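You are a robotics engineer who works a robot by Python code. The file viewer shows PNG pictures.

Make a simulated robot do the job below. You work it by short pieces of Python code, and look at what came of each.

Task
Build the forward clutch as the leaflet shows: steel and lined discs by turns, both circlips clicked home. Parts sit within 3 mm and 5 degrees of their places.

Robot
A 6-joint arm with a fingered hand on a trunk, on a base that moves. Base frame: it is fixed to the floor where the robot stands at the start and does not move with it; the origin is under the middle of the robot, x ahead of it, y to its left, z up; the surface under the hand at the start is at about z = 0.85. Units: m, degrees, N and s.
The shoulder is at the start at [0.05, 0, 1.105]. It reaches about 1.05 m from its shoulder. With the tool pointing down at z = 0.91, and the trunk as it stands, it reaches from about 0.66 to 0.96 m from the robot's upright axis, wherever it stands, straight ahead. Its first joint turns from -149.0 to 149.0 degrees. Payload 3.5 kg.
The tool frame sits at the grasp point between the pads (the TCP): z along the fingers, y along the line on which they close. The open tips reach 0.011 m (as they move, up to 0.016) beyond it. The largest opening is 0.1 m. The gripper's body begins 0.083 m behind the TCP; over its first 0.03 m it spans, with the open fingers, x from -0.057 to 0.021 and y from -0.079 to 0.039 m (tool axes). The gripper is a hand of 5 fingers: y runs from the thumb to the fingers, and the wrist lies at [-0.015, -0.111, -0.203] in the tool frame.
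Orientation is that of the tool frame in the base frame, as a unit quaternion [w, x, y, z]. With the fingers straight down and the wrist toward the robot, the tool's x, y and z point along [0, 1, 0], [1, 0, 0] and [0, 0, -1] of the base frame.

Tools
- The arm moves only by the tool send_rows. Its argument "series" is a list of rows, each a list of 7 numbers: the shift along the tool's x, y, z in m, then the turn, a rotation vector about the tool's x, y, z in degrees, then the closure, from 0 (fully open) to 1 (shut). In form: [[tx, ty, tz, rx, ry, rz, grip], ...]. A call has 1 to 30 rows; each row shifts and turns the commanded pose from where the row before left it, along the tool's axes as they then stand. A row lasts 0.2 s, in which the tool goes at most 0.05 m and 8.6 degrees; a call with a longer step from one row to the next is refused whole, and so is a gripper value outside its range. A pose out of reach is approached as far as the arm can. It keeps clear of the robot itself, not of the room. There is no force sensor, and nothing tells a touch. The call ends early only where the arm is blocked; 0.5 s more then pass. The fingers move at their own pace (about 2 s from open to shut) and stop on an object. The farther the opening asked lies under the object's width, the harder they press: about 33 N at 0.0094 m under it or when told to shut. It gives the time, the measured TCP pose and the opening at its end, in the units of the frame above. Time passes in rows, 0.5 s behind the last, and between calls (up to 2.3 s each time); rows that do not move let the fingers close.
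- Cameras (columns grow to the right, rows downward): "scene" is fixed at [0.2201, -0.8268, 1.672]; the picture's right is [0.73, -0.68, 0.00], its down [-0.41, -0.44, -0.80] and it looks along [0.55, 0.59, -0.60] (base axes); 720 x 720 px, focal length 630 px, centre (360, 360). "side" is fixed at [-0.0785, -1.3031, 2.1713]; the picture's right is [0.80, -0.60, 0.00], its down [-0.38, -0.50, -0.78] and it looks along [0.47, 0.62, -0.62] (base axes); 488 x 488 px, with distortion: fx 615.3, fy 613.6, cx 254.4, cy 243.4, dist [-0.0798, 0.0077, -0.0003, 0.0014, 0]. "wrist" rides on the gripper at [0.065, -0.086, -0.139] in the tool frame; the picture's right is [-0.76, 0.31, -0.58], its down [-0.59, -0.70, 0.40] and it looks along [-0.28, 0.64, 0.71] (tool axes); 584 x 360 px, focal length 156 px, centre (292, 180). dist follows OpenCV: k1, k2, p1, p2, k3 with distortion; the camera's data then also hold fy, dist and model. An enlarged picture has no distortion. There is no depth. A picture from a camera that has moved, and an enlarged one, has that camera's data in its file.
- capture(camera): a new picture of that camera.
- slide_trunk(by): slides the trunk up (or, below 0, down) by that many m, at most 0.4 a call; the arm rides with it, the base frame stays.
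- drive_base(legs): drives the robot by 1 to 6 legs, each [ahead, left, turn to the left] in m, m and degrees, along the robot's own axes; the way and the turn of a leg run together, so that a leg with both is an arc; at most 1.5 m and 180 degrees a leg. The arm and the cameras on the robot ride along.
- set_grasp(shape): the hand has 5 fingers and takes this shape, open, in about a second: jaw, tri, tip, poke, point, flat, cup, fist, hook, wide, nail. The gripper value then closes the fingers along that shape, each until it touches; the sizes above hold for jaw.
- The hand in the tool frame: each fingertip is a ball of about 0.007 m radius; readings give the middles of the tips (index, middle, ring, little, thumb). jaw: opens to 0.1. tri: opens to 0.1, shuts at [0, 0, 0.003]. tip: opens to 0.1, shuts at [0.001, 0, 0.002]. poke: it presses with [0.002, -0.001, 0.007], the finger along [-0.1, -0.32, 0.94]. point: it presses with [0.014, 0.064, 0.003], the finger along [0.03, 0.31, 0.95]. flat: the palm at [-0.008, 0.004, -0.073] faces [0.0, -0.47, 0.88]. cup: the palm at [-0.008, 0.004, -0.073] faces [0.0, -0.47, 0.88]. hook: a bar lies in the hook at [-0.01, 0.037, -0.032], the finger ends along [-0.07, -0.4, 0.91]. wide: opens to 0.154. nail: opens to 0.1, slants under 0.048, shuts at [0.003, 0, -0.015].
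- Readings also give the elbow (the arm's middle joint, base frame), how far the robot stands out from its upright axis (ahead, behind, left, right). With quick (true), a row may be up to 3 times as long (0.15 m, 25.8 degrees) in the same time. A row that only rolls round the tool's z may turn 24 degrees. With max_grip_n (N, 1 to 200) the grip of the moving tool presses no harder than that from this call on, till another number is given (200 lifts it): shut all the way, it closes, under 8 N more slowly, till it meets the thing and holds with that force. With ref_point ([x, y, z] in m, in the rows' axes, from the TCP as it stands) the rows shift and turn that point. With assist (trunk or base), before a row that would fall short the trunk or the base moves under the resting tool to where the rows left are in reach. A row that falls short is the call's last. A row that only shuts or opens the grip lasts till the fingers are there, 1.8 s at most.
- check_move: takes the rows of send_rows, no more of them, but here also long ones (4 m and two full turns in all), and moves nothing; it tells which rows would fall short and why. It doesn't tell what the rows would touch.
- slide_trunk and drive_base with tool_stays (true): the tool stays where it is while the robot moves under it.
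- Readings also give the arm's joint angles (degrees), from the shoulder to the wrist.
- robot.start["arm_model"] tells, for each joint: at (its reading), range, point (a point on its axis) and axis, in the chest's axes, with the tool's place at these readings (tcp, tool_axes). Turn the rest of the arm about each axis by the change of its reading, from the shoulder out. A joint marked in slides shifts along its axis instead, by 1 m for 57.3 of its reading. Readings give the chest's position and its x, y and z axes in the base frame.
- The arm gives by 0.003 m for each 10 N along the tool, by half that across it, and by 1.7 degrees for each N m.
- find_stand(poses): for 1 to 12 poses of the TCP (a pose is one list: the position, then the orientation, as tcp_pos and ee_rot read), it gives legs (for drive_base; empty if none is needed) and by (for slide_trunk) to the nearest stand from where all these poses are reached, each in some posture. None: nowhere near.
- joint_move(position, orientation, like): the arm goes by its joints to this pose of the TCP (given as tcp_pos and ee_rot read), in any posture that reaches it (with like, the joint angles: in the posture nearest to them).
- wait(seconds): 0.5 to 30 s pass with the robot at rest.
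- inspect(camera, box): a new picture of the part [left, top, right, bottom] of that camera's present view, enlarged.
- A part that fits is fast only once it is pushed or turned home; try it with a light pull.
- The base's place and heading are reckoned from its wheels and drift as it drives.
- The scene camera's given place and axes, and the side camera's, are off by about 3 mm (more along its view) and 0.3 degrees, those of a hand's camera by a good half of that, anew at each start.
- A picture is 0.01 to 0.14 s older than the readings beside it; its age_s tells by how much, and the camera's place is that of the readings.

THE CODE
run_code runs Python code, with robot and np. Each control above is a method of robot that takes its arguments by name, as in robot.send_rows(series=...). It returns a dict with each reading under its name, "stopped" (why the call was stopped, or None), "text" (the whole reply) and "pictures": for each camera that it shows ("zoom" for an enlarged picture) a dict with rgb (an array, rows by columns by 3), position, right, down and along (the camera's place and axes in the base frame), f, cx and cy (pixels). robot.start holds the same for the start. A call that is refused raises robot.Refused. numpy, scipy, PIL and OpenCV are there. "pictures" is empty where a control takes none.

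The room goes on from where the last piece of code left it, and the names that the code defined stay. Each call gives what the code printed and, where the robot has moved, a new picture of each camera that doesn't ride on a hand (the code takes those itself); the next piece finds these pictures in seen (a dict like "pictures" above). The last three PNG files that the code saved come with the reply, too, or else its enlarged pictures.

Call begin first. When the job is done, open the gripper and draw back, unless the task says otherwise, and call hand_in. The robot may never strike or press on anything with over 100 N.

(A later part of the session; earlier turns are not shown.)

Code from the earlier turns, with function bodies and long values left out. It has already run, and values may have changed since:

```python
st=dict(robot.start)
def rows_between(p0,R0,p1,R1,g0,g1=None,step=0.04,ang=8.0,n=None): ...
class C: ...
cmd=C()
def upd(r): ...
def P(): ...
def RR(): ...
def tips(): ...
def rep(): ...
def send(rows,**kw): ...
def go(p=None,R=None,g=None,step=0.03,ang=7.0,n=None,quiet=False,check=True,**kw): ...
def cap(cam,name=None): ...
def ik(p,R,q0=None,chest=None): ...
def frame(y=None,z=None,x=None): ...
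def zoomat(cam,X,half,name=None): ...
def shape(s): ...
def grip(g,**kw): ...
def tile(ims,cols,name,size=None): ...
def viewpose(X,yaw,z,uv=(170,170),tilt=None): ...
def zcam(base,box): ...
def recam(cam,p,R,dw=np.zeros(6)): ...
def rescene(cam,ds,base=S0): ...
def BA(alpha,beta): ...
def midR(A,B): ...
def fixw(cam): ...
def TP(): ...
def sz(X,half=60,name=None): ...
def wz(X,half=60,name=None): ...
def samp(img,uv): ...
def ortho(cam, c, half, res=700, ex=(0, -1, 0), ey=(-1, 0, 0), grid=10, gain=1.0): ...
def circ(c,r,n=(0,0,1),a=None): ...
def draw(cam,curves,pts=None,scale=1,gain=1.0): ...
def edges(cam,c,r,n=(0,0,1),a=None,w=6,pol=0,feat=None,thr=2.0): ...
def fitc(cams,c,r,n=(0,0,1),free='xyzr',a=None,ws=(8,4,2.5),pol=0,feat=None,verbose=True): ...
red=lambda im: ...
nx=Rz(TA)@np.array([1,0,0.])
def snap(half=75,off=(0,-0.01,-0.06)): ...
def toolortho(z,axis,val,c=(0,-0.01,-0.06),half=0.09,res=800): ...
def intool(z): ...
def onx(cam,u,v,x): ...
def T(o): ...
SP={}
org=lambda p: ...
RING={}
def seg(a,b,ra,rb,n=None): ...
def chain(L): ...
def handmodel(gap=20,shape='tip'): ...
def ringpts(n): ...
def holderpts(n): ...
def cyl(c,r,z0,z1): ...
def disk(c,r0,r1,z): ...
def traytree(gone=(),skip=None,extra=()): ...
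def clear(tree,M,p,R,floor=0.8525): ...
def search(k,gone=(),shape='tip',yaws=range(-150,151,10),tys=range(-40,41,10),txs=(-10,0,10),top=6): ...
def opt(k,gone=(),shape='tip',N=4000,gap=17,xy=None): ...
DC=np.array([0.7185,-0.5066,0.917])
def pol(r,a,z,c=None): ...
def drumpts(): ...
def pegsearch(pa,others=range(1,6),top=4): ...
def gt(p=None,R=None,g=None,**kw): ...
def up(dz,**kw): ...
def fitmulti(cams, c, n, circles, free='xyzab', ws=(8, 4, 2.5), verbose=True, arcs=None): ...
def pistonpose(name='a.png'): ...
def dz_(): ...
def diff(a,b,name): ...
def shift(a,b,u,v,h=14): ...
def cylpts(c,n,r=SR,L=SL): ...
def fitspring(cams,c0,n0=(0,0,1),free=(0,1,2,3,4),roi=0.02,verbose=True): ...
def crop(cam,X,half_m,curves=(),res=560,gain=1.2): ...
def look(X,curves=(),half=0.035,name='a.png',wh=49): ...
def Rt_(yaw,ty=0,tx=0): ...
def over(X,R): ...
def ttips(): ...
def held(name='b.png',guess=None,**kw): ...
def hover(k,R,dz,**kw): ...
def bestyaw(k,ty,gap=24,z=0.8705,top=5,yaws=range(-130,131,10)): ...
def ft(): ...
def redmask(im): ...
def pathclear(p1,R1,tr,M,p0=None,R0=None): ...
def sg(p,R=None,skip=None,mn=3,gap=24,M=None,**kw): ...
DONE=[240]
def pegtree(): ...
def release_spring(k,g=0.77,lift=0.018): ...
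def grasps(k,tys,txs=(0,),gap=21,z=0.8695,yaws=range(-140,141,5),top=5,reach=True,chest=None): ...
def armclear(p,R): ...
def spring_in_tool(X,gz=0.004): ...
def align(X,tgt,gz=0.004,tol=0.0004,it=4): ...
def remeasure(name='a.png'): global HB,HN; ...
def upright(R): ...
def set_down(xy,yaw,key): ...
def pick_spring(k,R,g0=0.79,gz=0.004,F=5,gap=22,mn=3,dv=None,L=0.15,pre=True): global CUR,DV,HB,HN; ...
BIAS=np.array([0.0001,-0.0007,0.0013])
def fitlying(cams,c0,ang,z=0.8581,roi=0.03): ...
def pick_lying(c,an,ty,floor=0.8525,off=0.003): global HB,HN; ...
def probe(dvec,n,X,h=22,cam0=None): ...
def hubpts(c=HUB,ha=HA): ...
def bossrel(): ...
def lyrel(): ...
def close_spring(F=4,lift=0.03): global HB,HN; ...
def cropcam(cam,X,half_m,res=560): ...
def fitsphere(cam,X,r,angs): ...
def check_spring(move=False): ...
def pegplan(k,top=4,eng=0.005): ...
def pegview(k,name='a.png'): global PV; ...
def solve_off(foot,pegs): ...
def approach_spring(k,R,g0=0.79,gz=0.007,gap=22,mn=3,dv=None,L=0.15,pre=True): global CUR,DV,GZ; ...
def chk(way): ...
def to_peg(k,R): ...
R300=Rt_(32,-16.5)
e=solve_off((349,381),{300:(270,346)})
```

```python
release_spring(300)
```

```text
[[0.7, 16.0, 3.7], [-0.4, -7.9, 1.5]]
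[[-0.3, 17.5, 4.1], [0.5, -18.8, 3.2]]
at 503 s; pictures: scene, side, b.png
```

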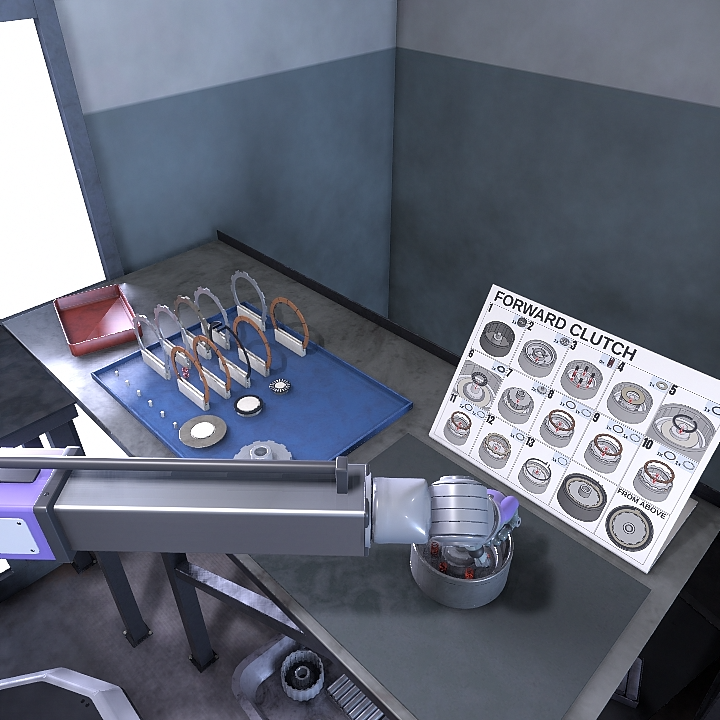

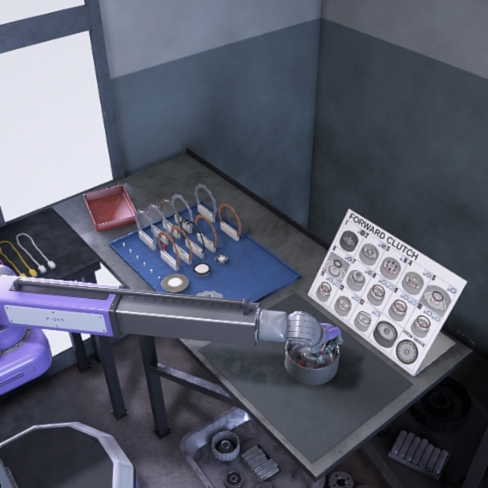

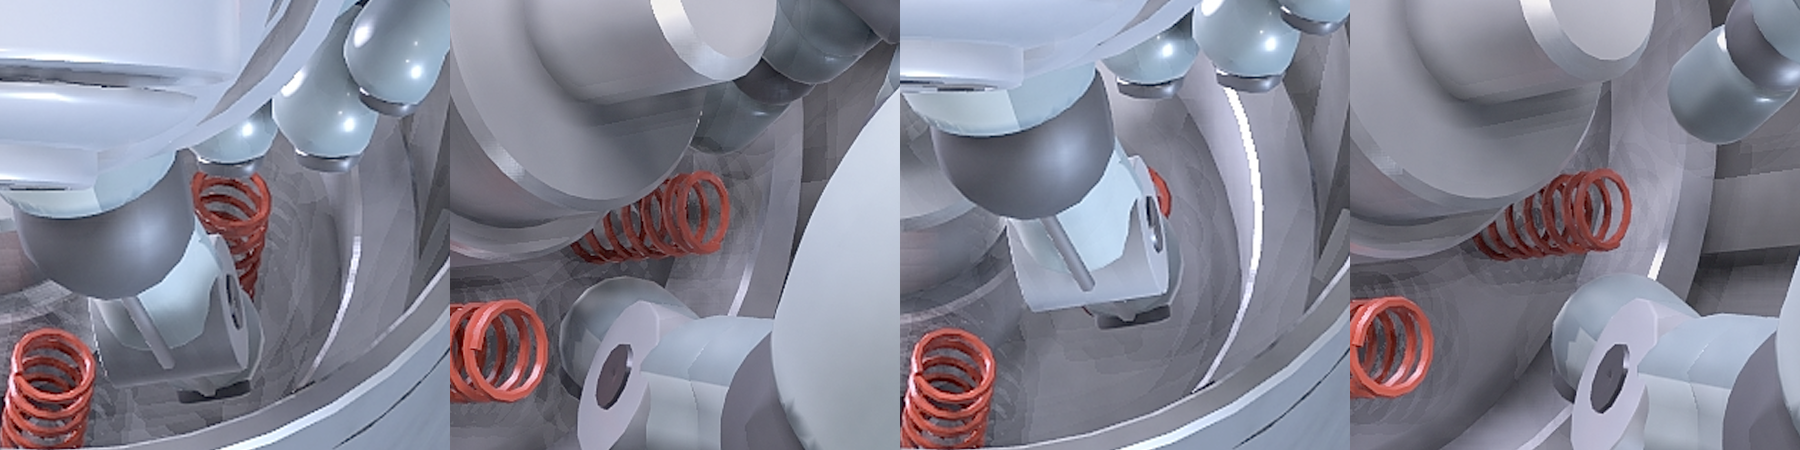

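```python
up(0.03,step=0.006,quiet=True); up(0.07,quiet=True)
DONE.append(300); SP.pop(6)
go(np.array([0.72,-0.30,1.05]),Rt_(10,0))
a=dz_()
```

```text
t 507.1 tcp [ 0.7203 -0.3037  1.0547] err mm [ 0.3 -3.7  4.7] rot err [-0.1   0.24  0.07] gap 0.0214 q [30.9, 103.2, 0.0, 11.1, 23.8, -75.0, -41.4] trunk [-0.6, 0.11] stop None
at 507 s; pictures: scene, side, 1018_zoom.png
```

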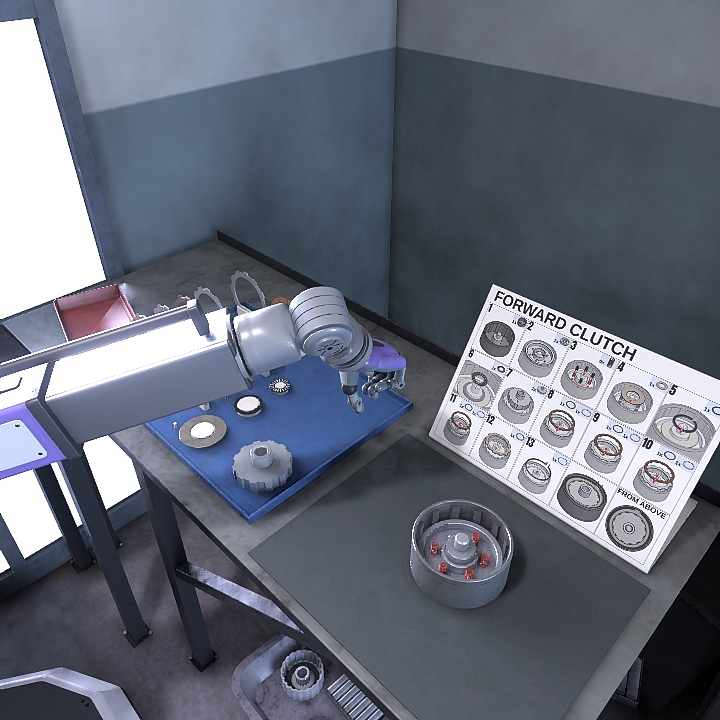

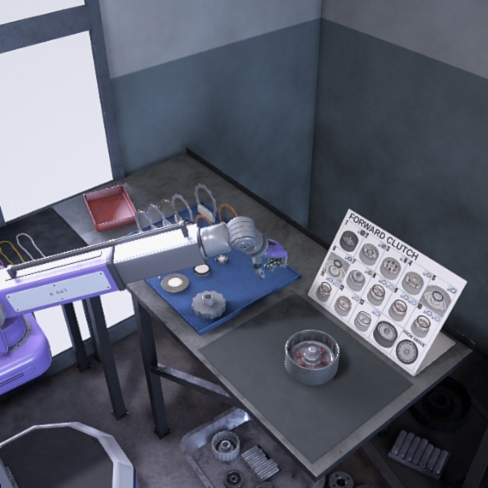

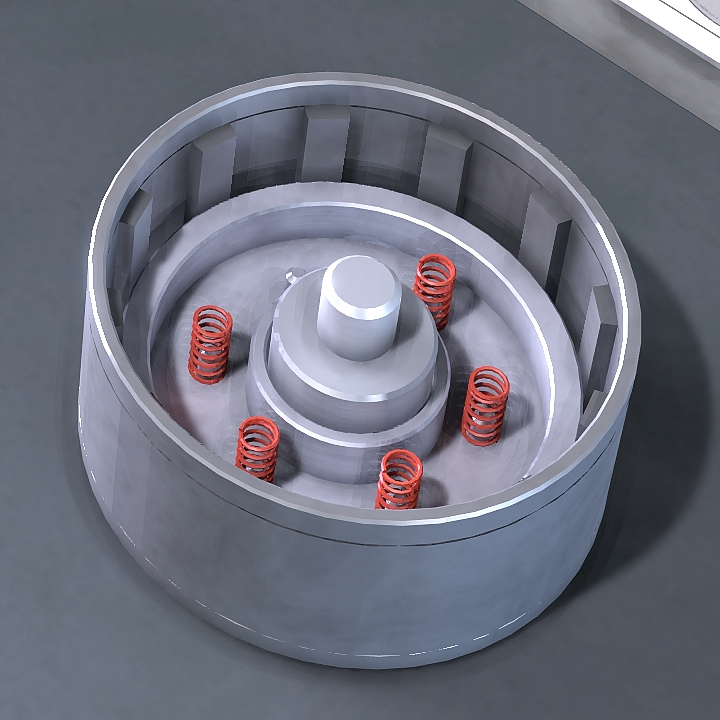

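```python
def Rring(az,lean):
    # ring leans toward azimuth az+180 (top displaced against az); tool y horizontal part along az
    return Rt_(az,0,lean)
for tx in (26,-26):
    print(tx, Rt_(0,0,tx).round(2).tolist())
print('nx',nx)
for k in RING:
    c=RING[k]; p=c+[0,0,0.0575+0.005]
    q=ik(p,Rt_(2,0),(0,92,0,8,0,-60,0)); q2=ik(p+[0,0,0.04],Rt_(2,0),(0,92,0,8,0,-60,0))
    print(k,np.round(q[0] if isinstance(q,tuple) else q,1),np.round(q2[0] if isinstance(q2,tuple) else q2,1))
shape('tri'); grip(0.8); print(np.round(np.array(st['fingertips'])*1000,1).tolist(),st['finger_gap'])
grip(1.0,max_grip_n=200); print(np.round(np.array(st['fingertips'])*1000,1).tolist(),st['finger_gap'])
a=sz(P(),half=40); b=wz(P(),70); tile([a['rgb'],b['rgb']],2,'a.png',size=700)
```

```text
26 [[0.0, 0.9, -0.44], [1.0, 0.0, 0.0], [0.0, -0.44, -0.9]]
-26 [[0.0, 0.9, 0.44], [1.0, 0.0, 0.0], [0.0, 0.44, -0.9]]
nx [0.9994 0.0349 0.    ]
L1 [-10.   98.8   0.    0.2  -5.5 -62.2   8.9] [-10.  103.4   0.    0.6  -5.3 -66.7   8.5]
L2 [ -9.3  98.    0.    3.   -5.1 -61.3   8.2] [ -9.3 102.2   0.    3.4  -4.9 -65.5   7.8]
CL [ -8.6  97.8   0.    5.9  -4.7 -61.1   7.5] [ -8.6 101.7   0.    6.3  -4.5 -64.9   7.2]
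L3 [ -8.1  96.7   0.    8.7  -4.3 -59.9   7. ] [ -8.1 100.3   0.    9.   -4.2 -63.5   6.7]
L4 [ -7.3  95.8   0.   14.3  -3.8 -59.    6.1] [ -7.3  98.9   0.   14.6  -3.7 -62.1   5.9]
S1 [-25.9  98.6   0.    2.5 -15.7 -64.9  26.3] [-25.9 102.8   0.    2.9 -15.3 -69.   25. ]
S2 [-23.9  97.9   0.    5.1 -14.6 -63.7  24.3] [-23.9 101.8   0.    5.5 -14.1 -67.5  23.2]
PP [-22.1  97.3   0.    7.8 -13.6 -62.7  22.6] [-22.1 100.9   0.    8.1 -13.2 -66.2  21.6]
S3 [-20.6  96.8   0.   10.4 -12.7 -61.8  21.1] [-20.6 100.2   0.   10.8 -12.3 -65.2  20.2]
S4 [-18.2  95.9   0.   15.9 -11.2 -60.5  18.6] [-18.2  98.9   0.   16.2 -10.9 -63.4  17.9]
[[9.1, 17.0, 3.2], [-7.2, 17.0, 3.7], [-22.8, -17.0, -41.2], [-33.6, -15.0, -49.1], [0.8, -18.3, 2.0]] 0.0196
[[9.0, 9.0, 2.8], [-10.2, -9.7, -4.2], [-24.0, -18.1, -45.1], [-32.4, -16.2, -52.7], [1.1, 6.8, -3.0]] 0.0014
at 512 s; pictures: scene, side, a.png
```

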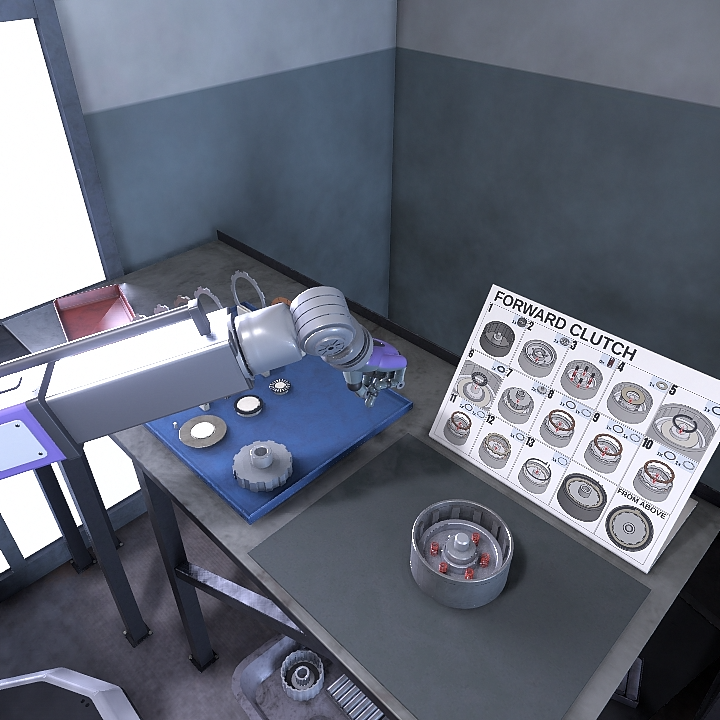

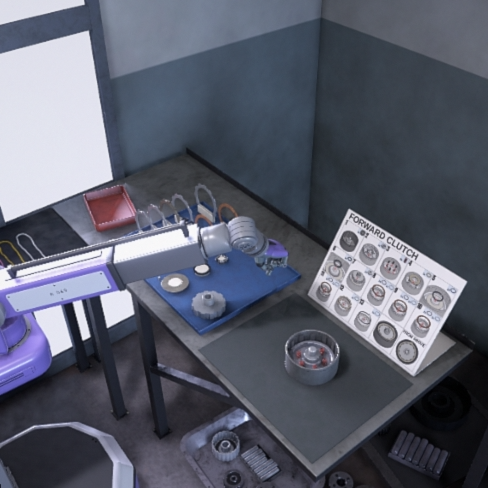

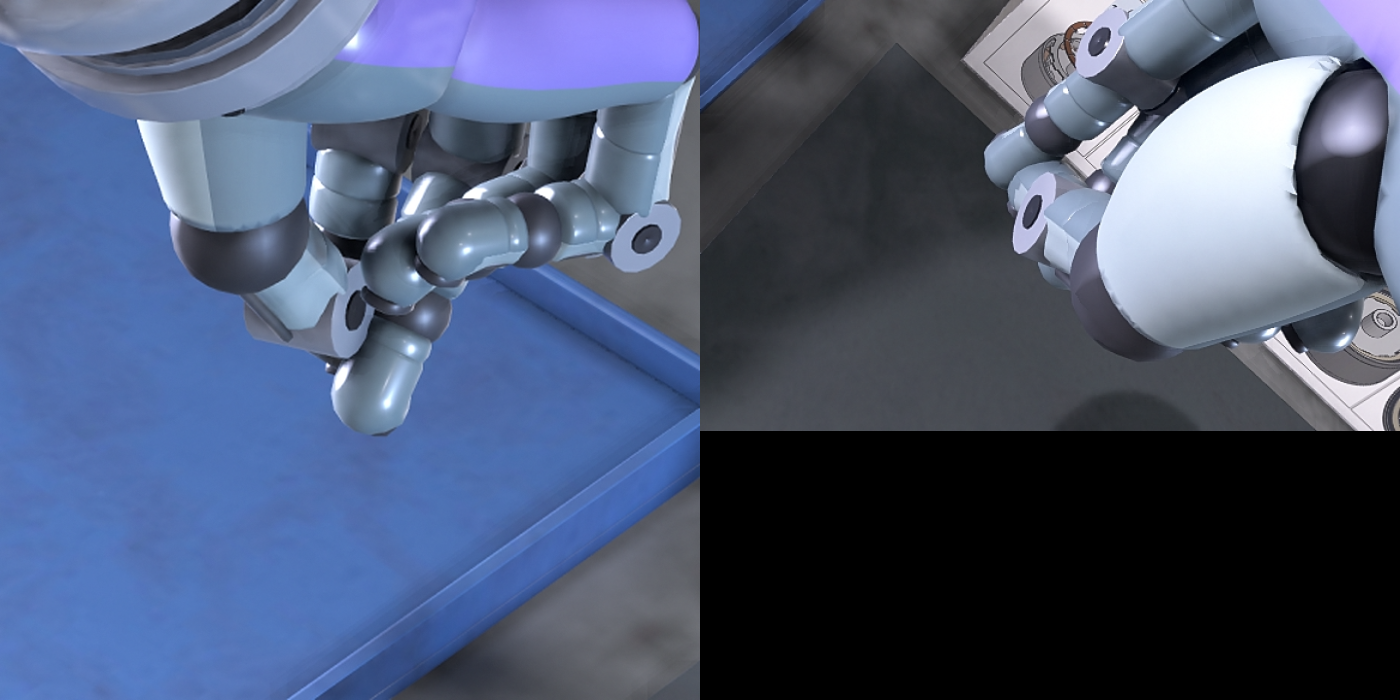

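```python
grip(0.78)
print(np.round(np.array(st['fingertips'])*1000,1).tolist(),st['finger_gap'])
D3=np.array([DC[0],DC[1],0.8525])
for az in (0,-20,-37,20,40):
    u=np.array([np.cos(np.radians(az)),np.sin(np.radians(az)),0])
    for s,tx in ((1,-26),(-1,26)):
        p=D3+s*u*0.027+[0,0,0.115]; R=Rt_(az,0,tx)
        q=ik(p,R,(40,92,0,15,0,-60,0)); q2=ik(p-0.06*R[:,2],R,(40,92,0,15,0,-60,0))
        print(az,s,np.round(q[0] if isinstance(q,tuple) else q,1),np.round(q2[0] if isinstance(q2,tuple) else q2,1))
RK=Rt_(2,0)
def ringgrasp(k):
    r={'L':0.057,'S':0.0585,'P':0.0585,'C':0.064}[k[0]]
    return RING[k]+np.array([0,0,r+0.0045])-RK@np.array([0.0,0,0])
print(chk([(np.array([0.70,-0.05,1.05]),RK),(ringgrasp('L1')+[0,0,0.05],RK),(ringgrasp('L1')-BIAS,RK)]))
```

```text
[[8.7, 18.4, 4.7], [-9.0, 17.9, 4.3], [-24.1, -16.7, -40.5], [-32.7, -16.2, -49.3], [-0.6, -19.7, 2.9]] 0.0196
0 1 [ 45.7  89.9   0.   14.1  54.6 -51.4 -66.3] [ 47.2  94.2   0.   13.2  52.7 -55.2 -63.1]
0 -1 [ 39.4  96.7   0.   19.7   6.9 -88.1 -39.2] [ 38.3 100.1   0.   21.3   6.7 -91.4 -37.6]
-20 1 [ 42.1  89.9   0.   12.1  36.6 -34.2 -42.1] [ 43.   94.5   0.   10.8  33.9 -38.5 -38.8]
-20 -1 [ 38.8  96.8   0.   19.    3.5 -86.3 -18.7] [ 38.2 100.2   0.   20.9   3.3 -89.7 -17.9]
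-37 1 [ 38.3  89.9   0.   11.3   2.5 -26.8  -2.8] [ 38.3  94.6   0.    9.9   2.2 -31.5  -2.5]
-37 -1 [ 38.1  96.8   0.   18.7   0.1 -85.8  -1.1] [ 38.  100.3   0.   20.6   0.1 -89.2  -1. ]
20 1 [ 47.7  89.9   0.   17.   61.2 -70.1 -79.6] [ 49.5  93.9   0.   16.5  60.4 -73.7 -76.9]
20 -1 [ 39.8  96.6   0.   20.4   9.4 -90.9 -59.2] [ 38.2 100.1   0.   21.6   9.3 -94.1 -57.1]
40 1 [ 48.2  89.9   0.   20.2  62.9 -88.3 -89.3] [ 50.   93.6   0.   20.3  63.  -91.6 -86.9]
40 -1 [ 39.7  96.5   0.   21.2  10.8 -94.3 -78.7] [ 38.  100.    0.   22.   10.8 -97.5 -76.4]
every row is in reach
at 513 s; pictures: scene, side
```

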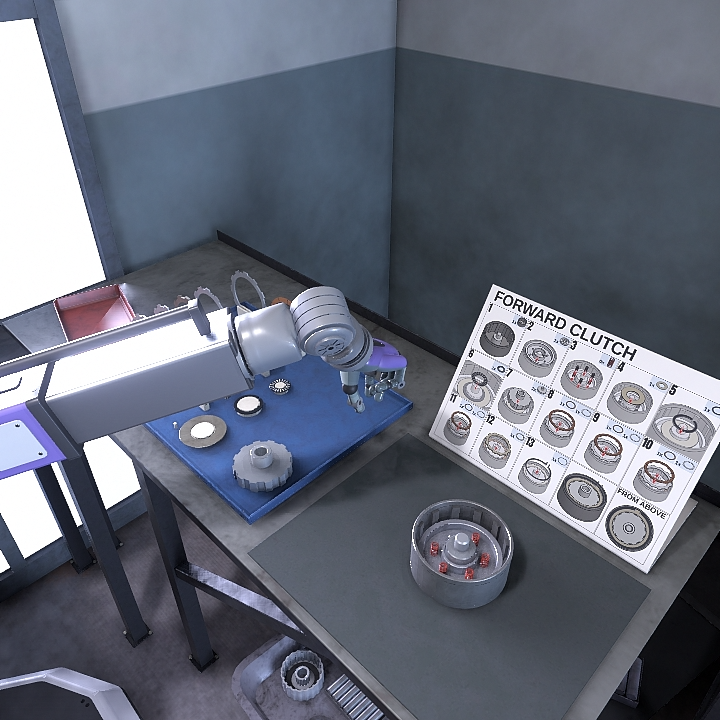

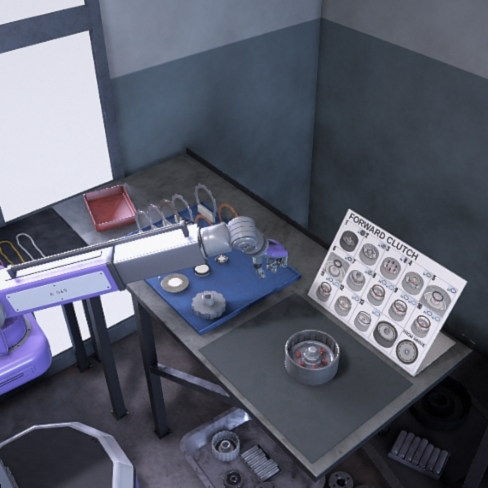

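```python
from scipy.spatial.transform import Rotation as Rot
def rvm(v): return Rot.from_rotvec(np.radians(v)).as_matrix()
def IKq(p,R,q0=(40,92,0,15,0,-60,0)):
    q=ik(p,R,q0); return np.round(q[0] if isinstance(q,tuple) else q,1)
def leanpose(az,side,roll,Rout,rg,th=26.,d0=0.0825):
    # ring stands on the mat at distance d0 from the drum centre (direction side*u(az)), leaning th toward it; returns centre, tool R, finger-line point
    u=np.array([np.cos(np.radians(az)),np.sin(np.radians(az)),0])
    R0_=Rt_(az,0,-side*th); R=R0_@rvm([0,roll,0])
    c=D3+side*u*d0-R0_[:,2]*Rout
    return c,R,c-R[:,2]*rg
for az in (0,20,40,53):
    for roll in (-30,30):
        c,R,p=leanpose(az,-1,roll,0.0675,0.0585+0.0045)
        print(az,roll,p.round(3),IKq(p,R),IKq(p-0.05*R[:,2],R))
sg(np.array([0.70,-0.05,1.05]),RK,mn=15)
sg(ringgrasp('L1')+[0,0,0.03],RK,mn=10); rep()
cur=[circ(RING['L1'],r,nx) for r in(0.052,0.0625)]
look(RING['L1']+[0,0,0.06],cur,half=0.05)
```

```text
0 -30 [ 0.69  -0.475  0.962] [ 31.8  95.7   0.   14.6 -13.2 -71.1 -46.2] [ 29.3  98.6   0.   15.  -14.  -74.6 -44.5]
0 30 [ 0.69  -0.538  0.962] [  46.6   93.8    0.    23.9   27.  -100.6  -27.2] [  46.8   96.1    0.    25.9   27.2 -102.7  -26.3]
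20 -30 [ 0.68  -0.487  0.962] [ 35.   95.8   0.   13.5  -2.2 -68.1 -70.7] [ 32.6  99.    0.   13.3  -3.3 -71.4 -68.3]
20 30 [ 0.702 -0.546  0.962] [  44.7   93.6    0.    26.4   23.9 -108.3  -44. ] [  44.3   95.8    0.    28.4   24.3 -110.1  -42.7]
40 -30 [ 0.676 -0.501  0.962] [ 38.6  95.8   0.   13.4   9.4 -69.7 -95.9] [ 36.7  99.2   0.   12.6   8.3 -72.7 -93.3]
40 30 [ 0.717 -0.549  0.962] [  42.1   93.5    0.    28.3   18.5 -114.5  -61.5] [  41.2   95.6    0.    30.    19.2 -116.3  -59.8]
53 -30 [ 0.676 -0.511  0.962] [  40.9   95.8    0.    14.    16.   -73.  -111.5] [  39.4   99.1    0.    12.8   15.2  -75.8 -109.2]
53 30 [ 0.726 -0.549  0.962] [  40.2   93.5    0.    29.1   14.  -117.6  -73.3] [  39.    95.6    0.    30.6   14.8 -119.4  -71.5]
t 517.8 tcp [0.6292 0.0977 1.0075] err mm [-0.7 -2.5  2.8] rot err [ 0.08 -0.08 -0.06] gap 0.0199 q [-9.5, 102.8, 0.0, 0.3, -5.0, -66.0, 8.2] trunk [-0.6, 0.11] stop None
at 518 s; pictures: scene, side, a.png
```

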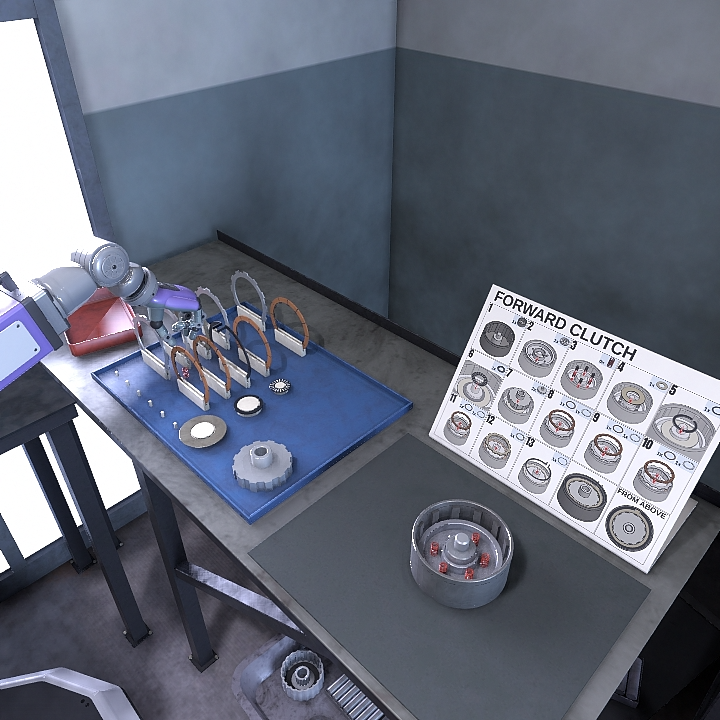

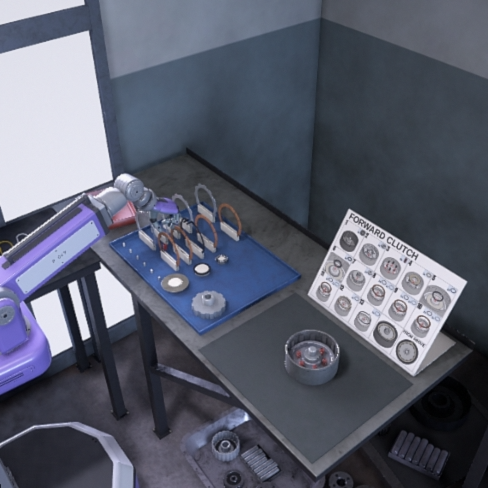

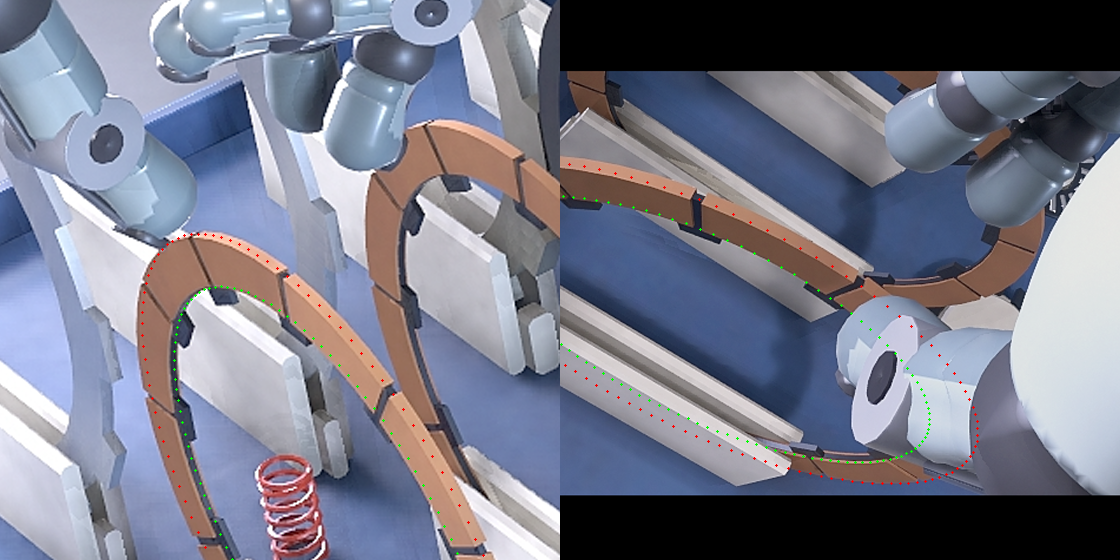

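```python
gt(ringgrasp('L1'),RK,step=0.008)
grip(0.88)
print(np.round(np.array(st['fingertips'])*1000,1).tolist(),st['finger_gap'])
print(TP(), ttips().round(4))
look(RING['L1']+[0,0,0.06],cur+[np.array([TP()+RK@[x,y,0.005] for x in(-0.0085,0,0.0085) for y in np.arange(-0.02,0.021,0.002)])],half=0.03)
```

```text
t 519.3 tcp [0.6306 0.0972 0.9799] err mm [ 0.7 -3.   5.2] rot err [-0.33  0.48 -0.06] gap 0.0199 q [-9.6, 99.4, 0.0, 0.2, -5.4, -63.1, 8.5] trunk [-0.6, 0.11] stop None
[[8.0, 12.6, 3.2], [-8.7, 13.1, 3.2], [-23.6, -16.5, -41.1], [-33.1, -16.4, -48.2], [0.9, -13.6, 3.1]] 0.012
(array([0.6303, 0.0988, 0.9774]), array([[-0.0344,  0.9994, -0.0042],
       [ 0.9994,  0.0344, -0.0029],
       [-0.0028, -0.0043, -1.    ]])) [[0.6426 0.1072 0.9741]
 [0.6436 0.0905 0.9741]
 [0.6147 0.0747 1.0186]
 [0.6152 0.0652 1.0257]
 [0.6166 0.0992 0.9743]]
Traceback (most recent call last):
  File "code122", line 5, in <module>
    look(RING['L1']+[0,0,0.06],cur+[np.array([TP()+RK@[x,y,0.005] for x in(-0.0085,0,0.0085) for y in np.arange(-0.02,0.021,0.002)])],half=0.03)
                                              ~~~~^~~~~~~~~~~~~~~
ValueError: setting an array element with a sequence. The requested array has an inhomogeneous shape after 2 dimensions. The detected shape was (2, 3) + inhomogeneous part.
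at 520 s; pictures: scene, side
```

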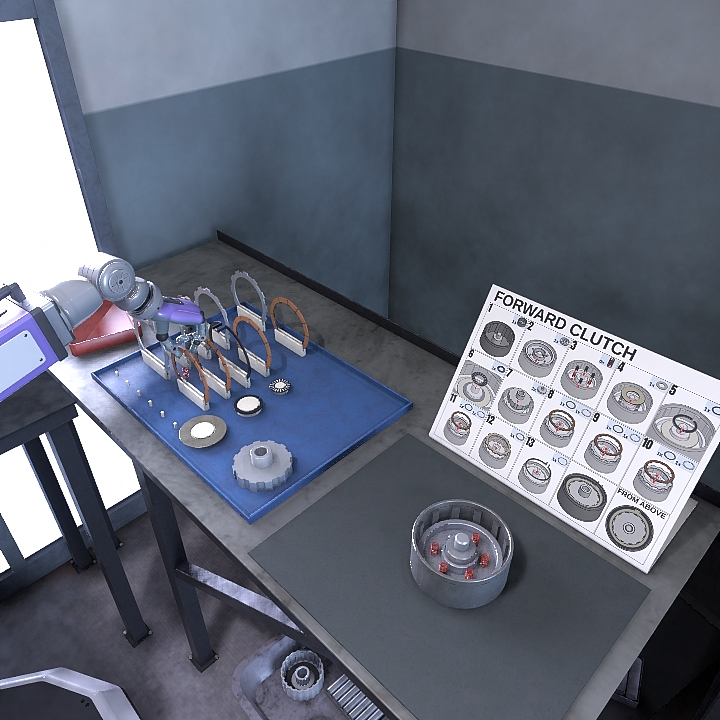

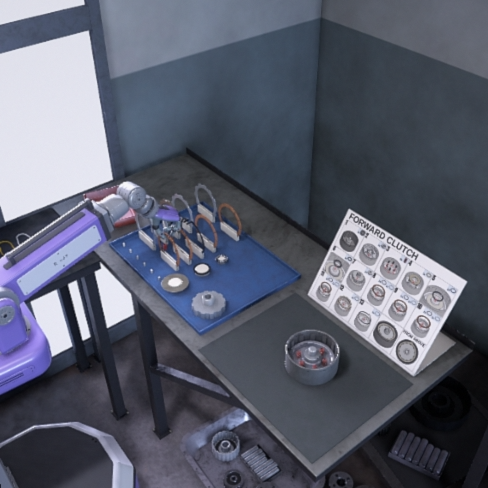

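```python
up(-0.001,n=2)
def fline(): 
    p,R=TP(); return np.array([p+R@[x,y,0.005] for x in(-0.0085,0,0.0085) for y in np.arange(-0.02,0.021,0.002)])
look(RING['L1']+[0,0,0.06],cur+[fline()],half=0.03,name='b.png')
grip(1.0,max_grip_n=20)
print(np.round(np.array(st['fingertips'])*1000,1).tolist(),st['finger_gap']); rep()
look(RING['L1']+[0,0,0.06],cur+[fline()],half=0.03)
```

```text
t 521.1 tcp [0.6306 0.0973 0.98  ] err mm [ 0.7 -2.9  6.3] rot err [-0.33  0.48 -0.06] gap 0.0125 q [-9.6, 99.4, 0.0, 0.2, -5.4, -63.1, 8.4] trunk [-0.6, 0.11] stop None
[[6.8, 6.4, 2.2], [-8.5, 6.1, 2.6], [-24.5, -18.0, -42.7], [-31.5, -17.1, -52.9], [-0.3, -6.3, 1.2]] 0.0009
t 522.4 tcp [0.6307 0.0973 0.9799] err mm [ 0.8 -2.9  6.2] rot err [-0.33  0.48 -0.06] gap 0.0009 q [-9.6, 99.4, 0.0, 0.2, -5.4, -63.1, 8.4] trunk [-0.6, 0.11] stop None
at 522 s; pictures: scene, side, b.png, a.png
```

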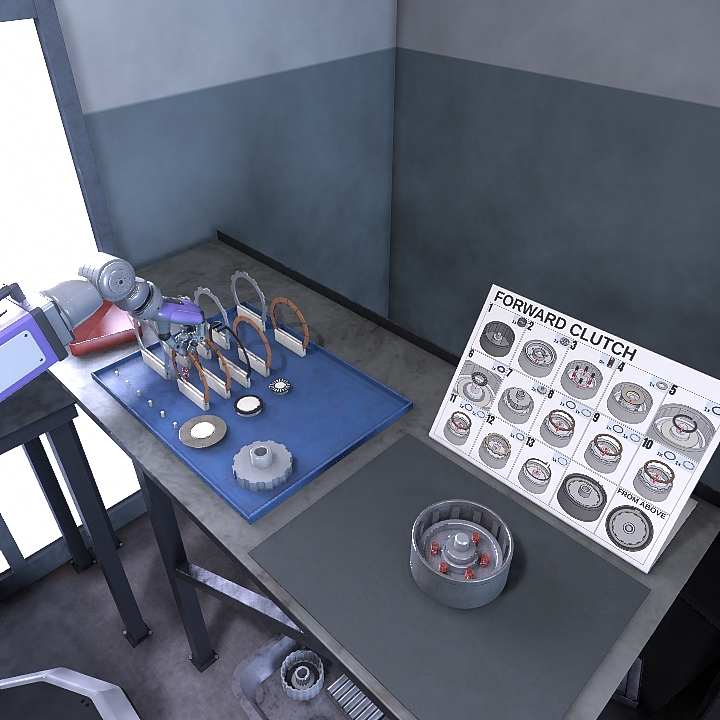

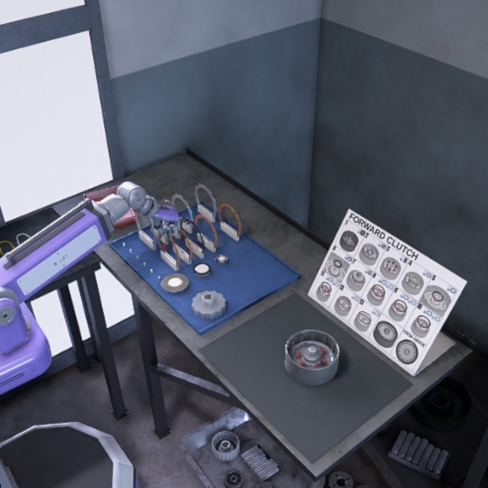

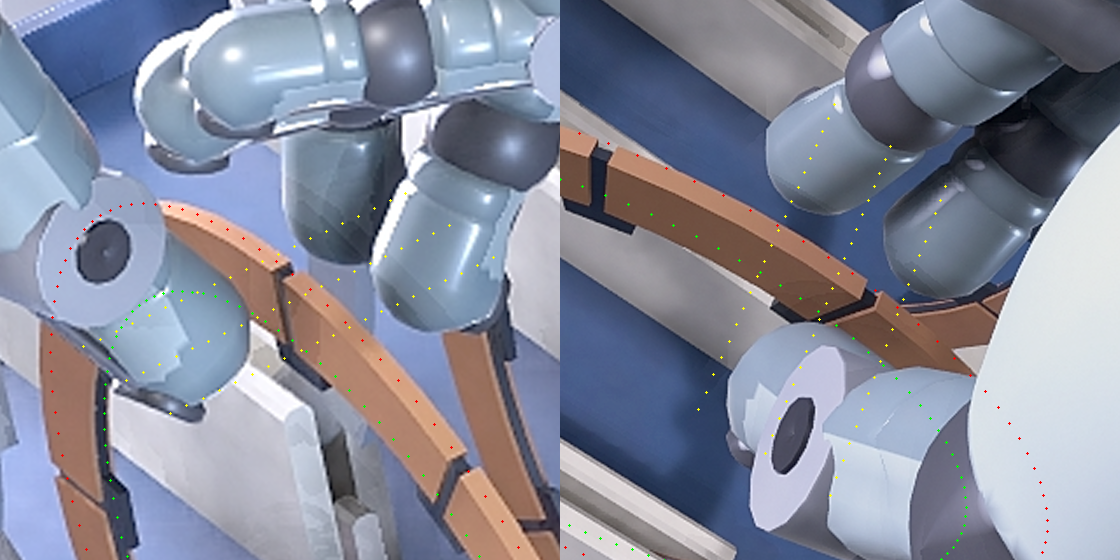

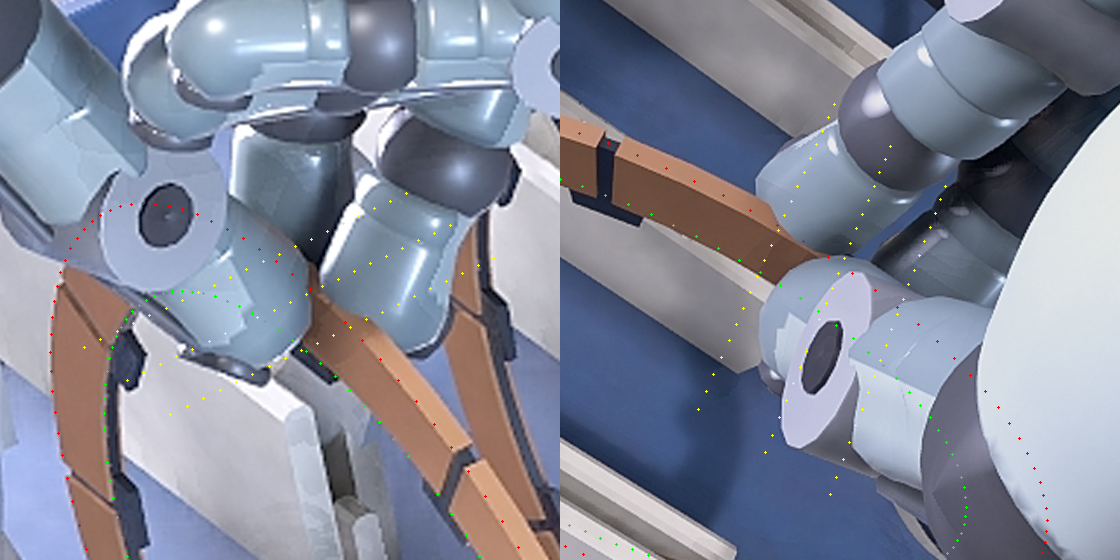

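```python
grip(0.86)
up(-0.003,step=0.0015)
look(RING['L1']+[0,0,0.06],cur+[fline()],half=0.03,name='b.png')
grip(1.0,max_grip_n=20)
print(np.round(np.array(st['fingertips'])*1000,1).tolist(),st['finger_gap']); rep()
look(RING['L1']+[0,0,0.06],cur+[fline()],half=0.03)
```

```text
t 525.1 tcp [0.6307 0.0978 0.976 ] err mm [ 0.8 -2.4  5.3] rot err [-0.33  0.48 -0.06] gap 0.0133 q [-9.6, 99.0, 0.0, 0.2, -5.4, -62.8, 8.5] trunk [-0.6, 0.11] stop None
[[9.4, 5.7, 2.1], [-6.9, 6.0, 2.9], [-23.2, -18.6, -48.3], [-31.5, -16.8, -57.9], [0.7, -5.9, 1.8]] 0.0
t 526.8 tcp [0.6307 0.0977 0.9759] err mm [ 0.8 -2.5  5.2] rot err [-0.33  0.48 -0.06] gap 0.0 q [-9.6, 99.0, 0.0, 0.2, -5.5, -62.8, 8.6] trunk [-0.6, 0.11] stop None
at 527 s; pictures: scene, side, b.png, a.png
```

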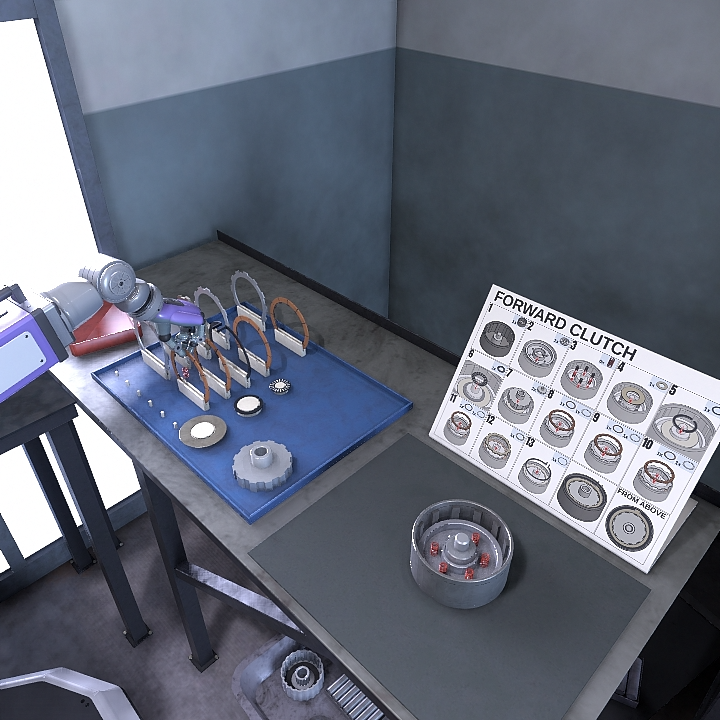

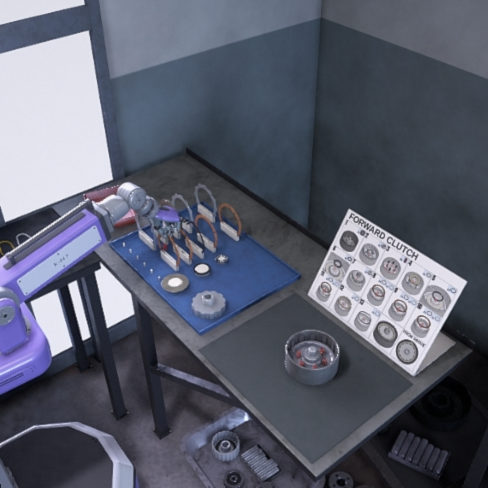

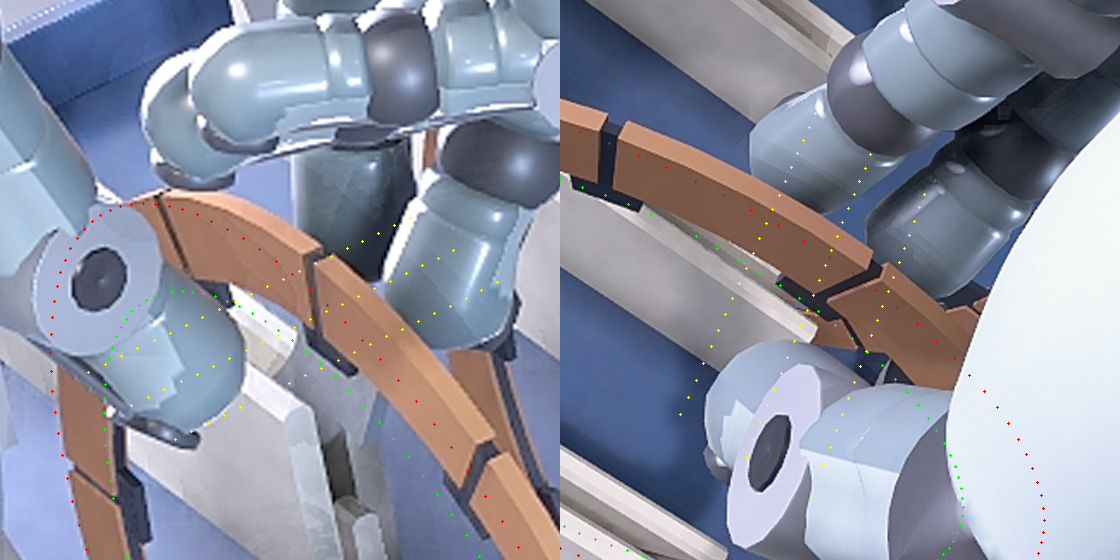

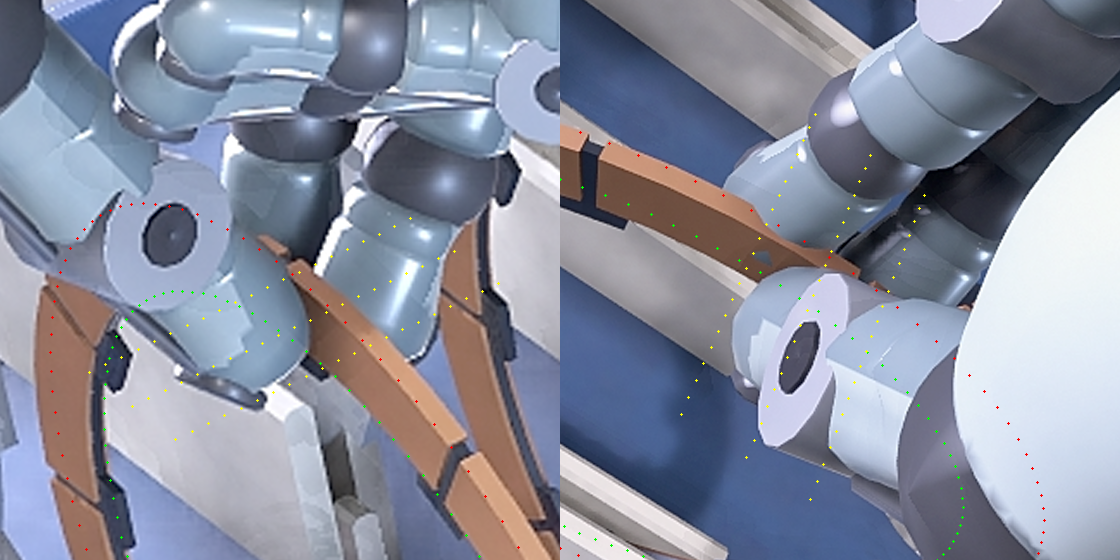

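```python
p0,R0_=TP()
RC=R0_.T@(RING['L1']-p0); RN=R0_.T@nx
print(RC,RN)
up(0.035,step=0.005); up(0.045,step=0.012)
p,R=TP(); c=p+R@RC; n=R@RN
cur2=[circ(c,r,n) for r in(0.052,0.0625)]
print(ft())
s=sz(c,half=60); w=robot.capture(camera='wrist')['pictures']['wrist']; w2=wz(c,130)
tile([draw(s,cur2),draw(w2,cur2)],2,'a.png',size=720)
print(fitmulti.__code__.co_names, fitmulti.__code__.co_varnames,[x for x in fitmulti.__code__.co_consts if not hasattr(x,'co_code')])
```

```text
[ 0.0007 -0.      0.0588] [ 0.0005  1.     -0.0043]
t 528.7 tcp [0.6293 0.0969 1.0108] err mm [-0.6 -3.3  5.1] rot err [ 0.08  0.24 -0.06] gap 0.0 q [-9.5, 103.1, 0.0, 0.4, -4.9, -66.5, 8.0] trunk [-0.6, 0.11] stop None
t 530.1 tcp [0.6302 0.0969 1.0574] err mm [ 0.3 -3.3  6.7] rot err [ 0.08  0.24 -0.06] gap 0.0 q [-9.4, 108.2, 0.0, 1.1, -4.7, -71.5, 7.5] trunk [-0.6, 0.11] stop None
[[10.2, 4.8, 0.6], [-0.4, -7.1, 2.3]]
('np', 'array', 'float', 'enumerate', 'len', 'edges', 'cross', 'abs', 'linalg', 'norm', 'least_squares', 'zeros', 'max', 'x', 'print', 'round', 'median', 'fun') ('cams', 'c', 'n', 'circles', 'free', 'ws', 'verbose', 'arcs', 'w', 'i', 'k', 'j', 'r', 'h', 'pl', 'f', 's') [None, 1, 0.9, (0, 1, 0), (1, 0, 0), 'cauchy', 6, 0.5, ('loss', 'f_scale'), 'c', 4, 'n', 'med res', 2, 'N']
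at 530 s; pictures: scene, side, a.png
```

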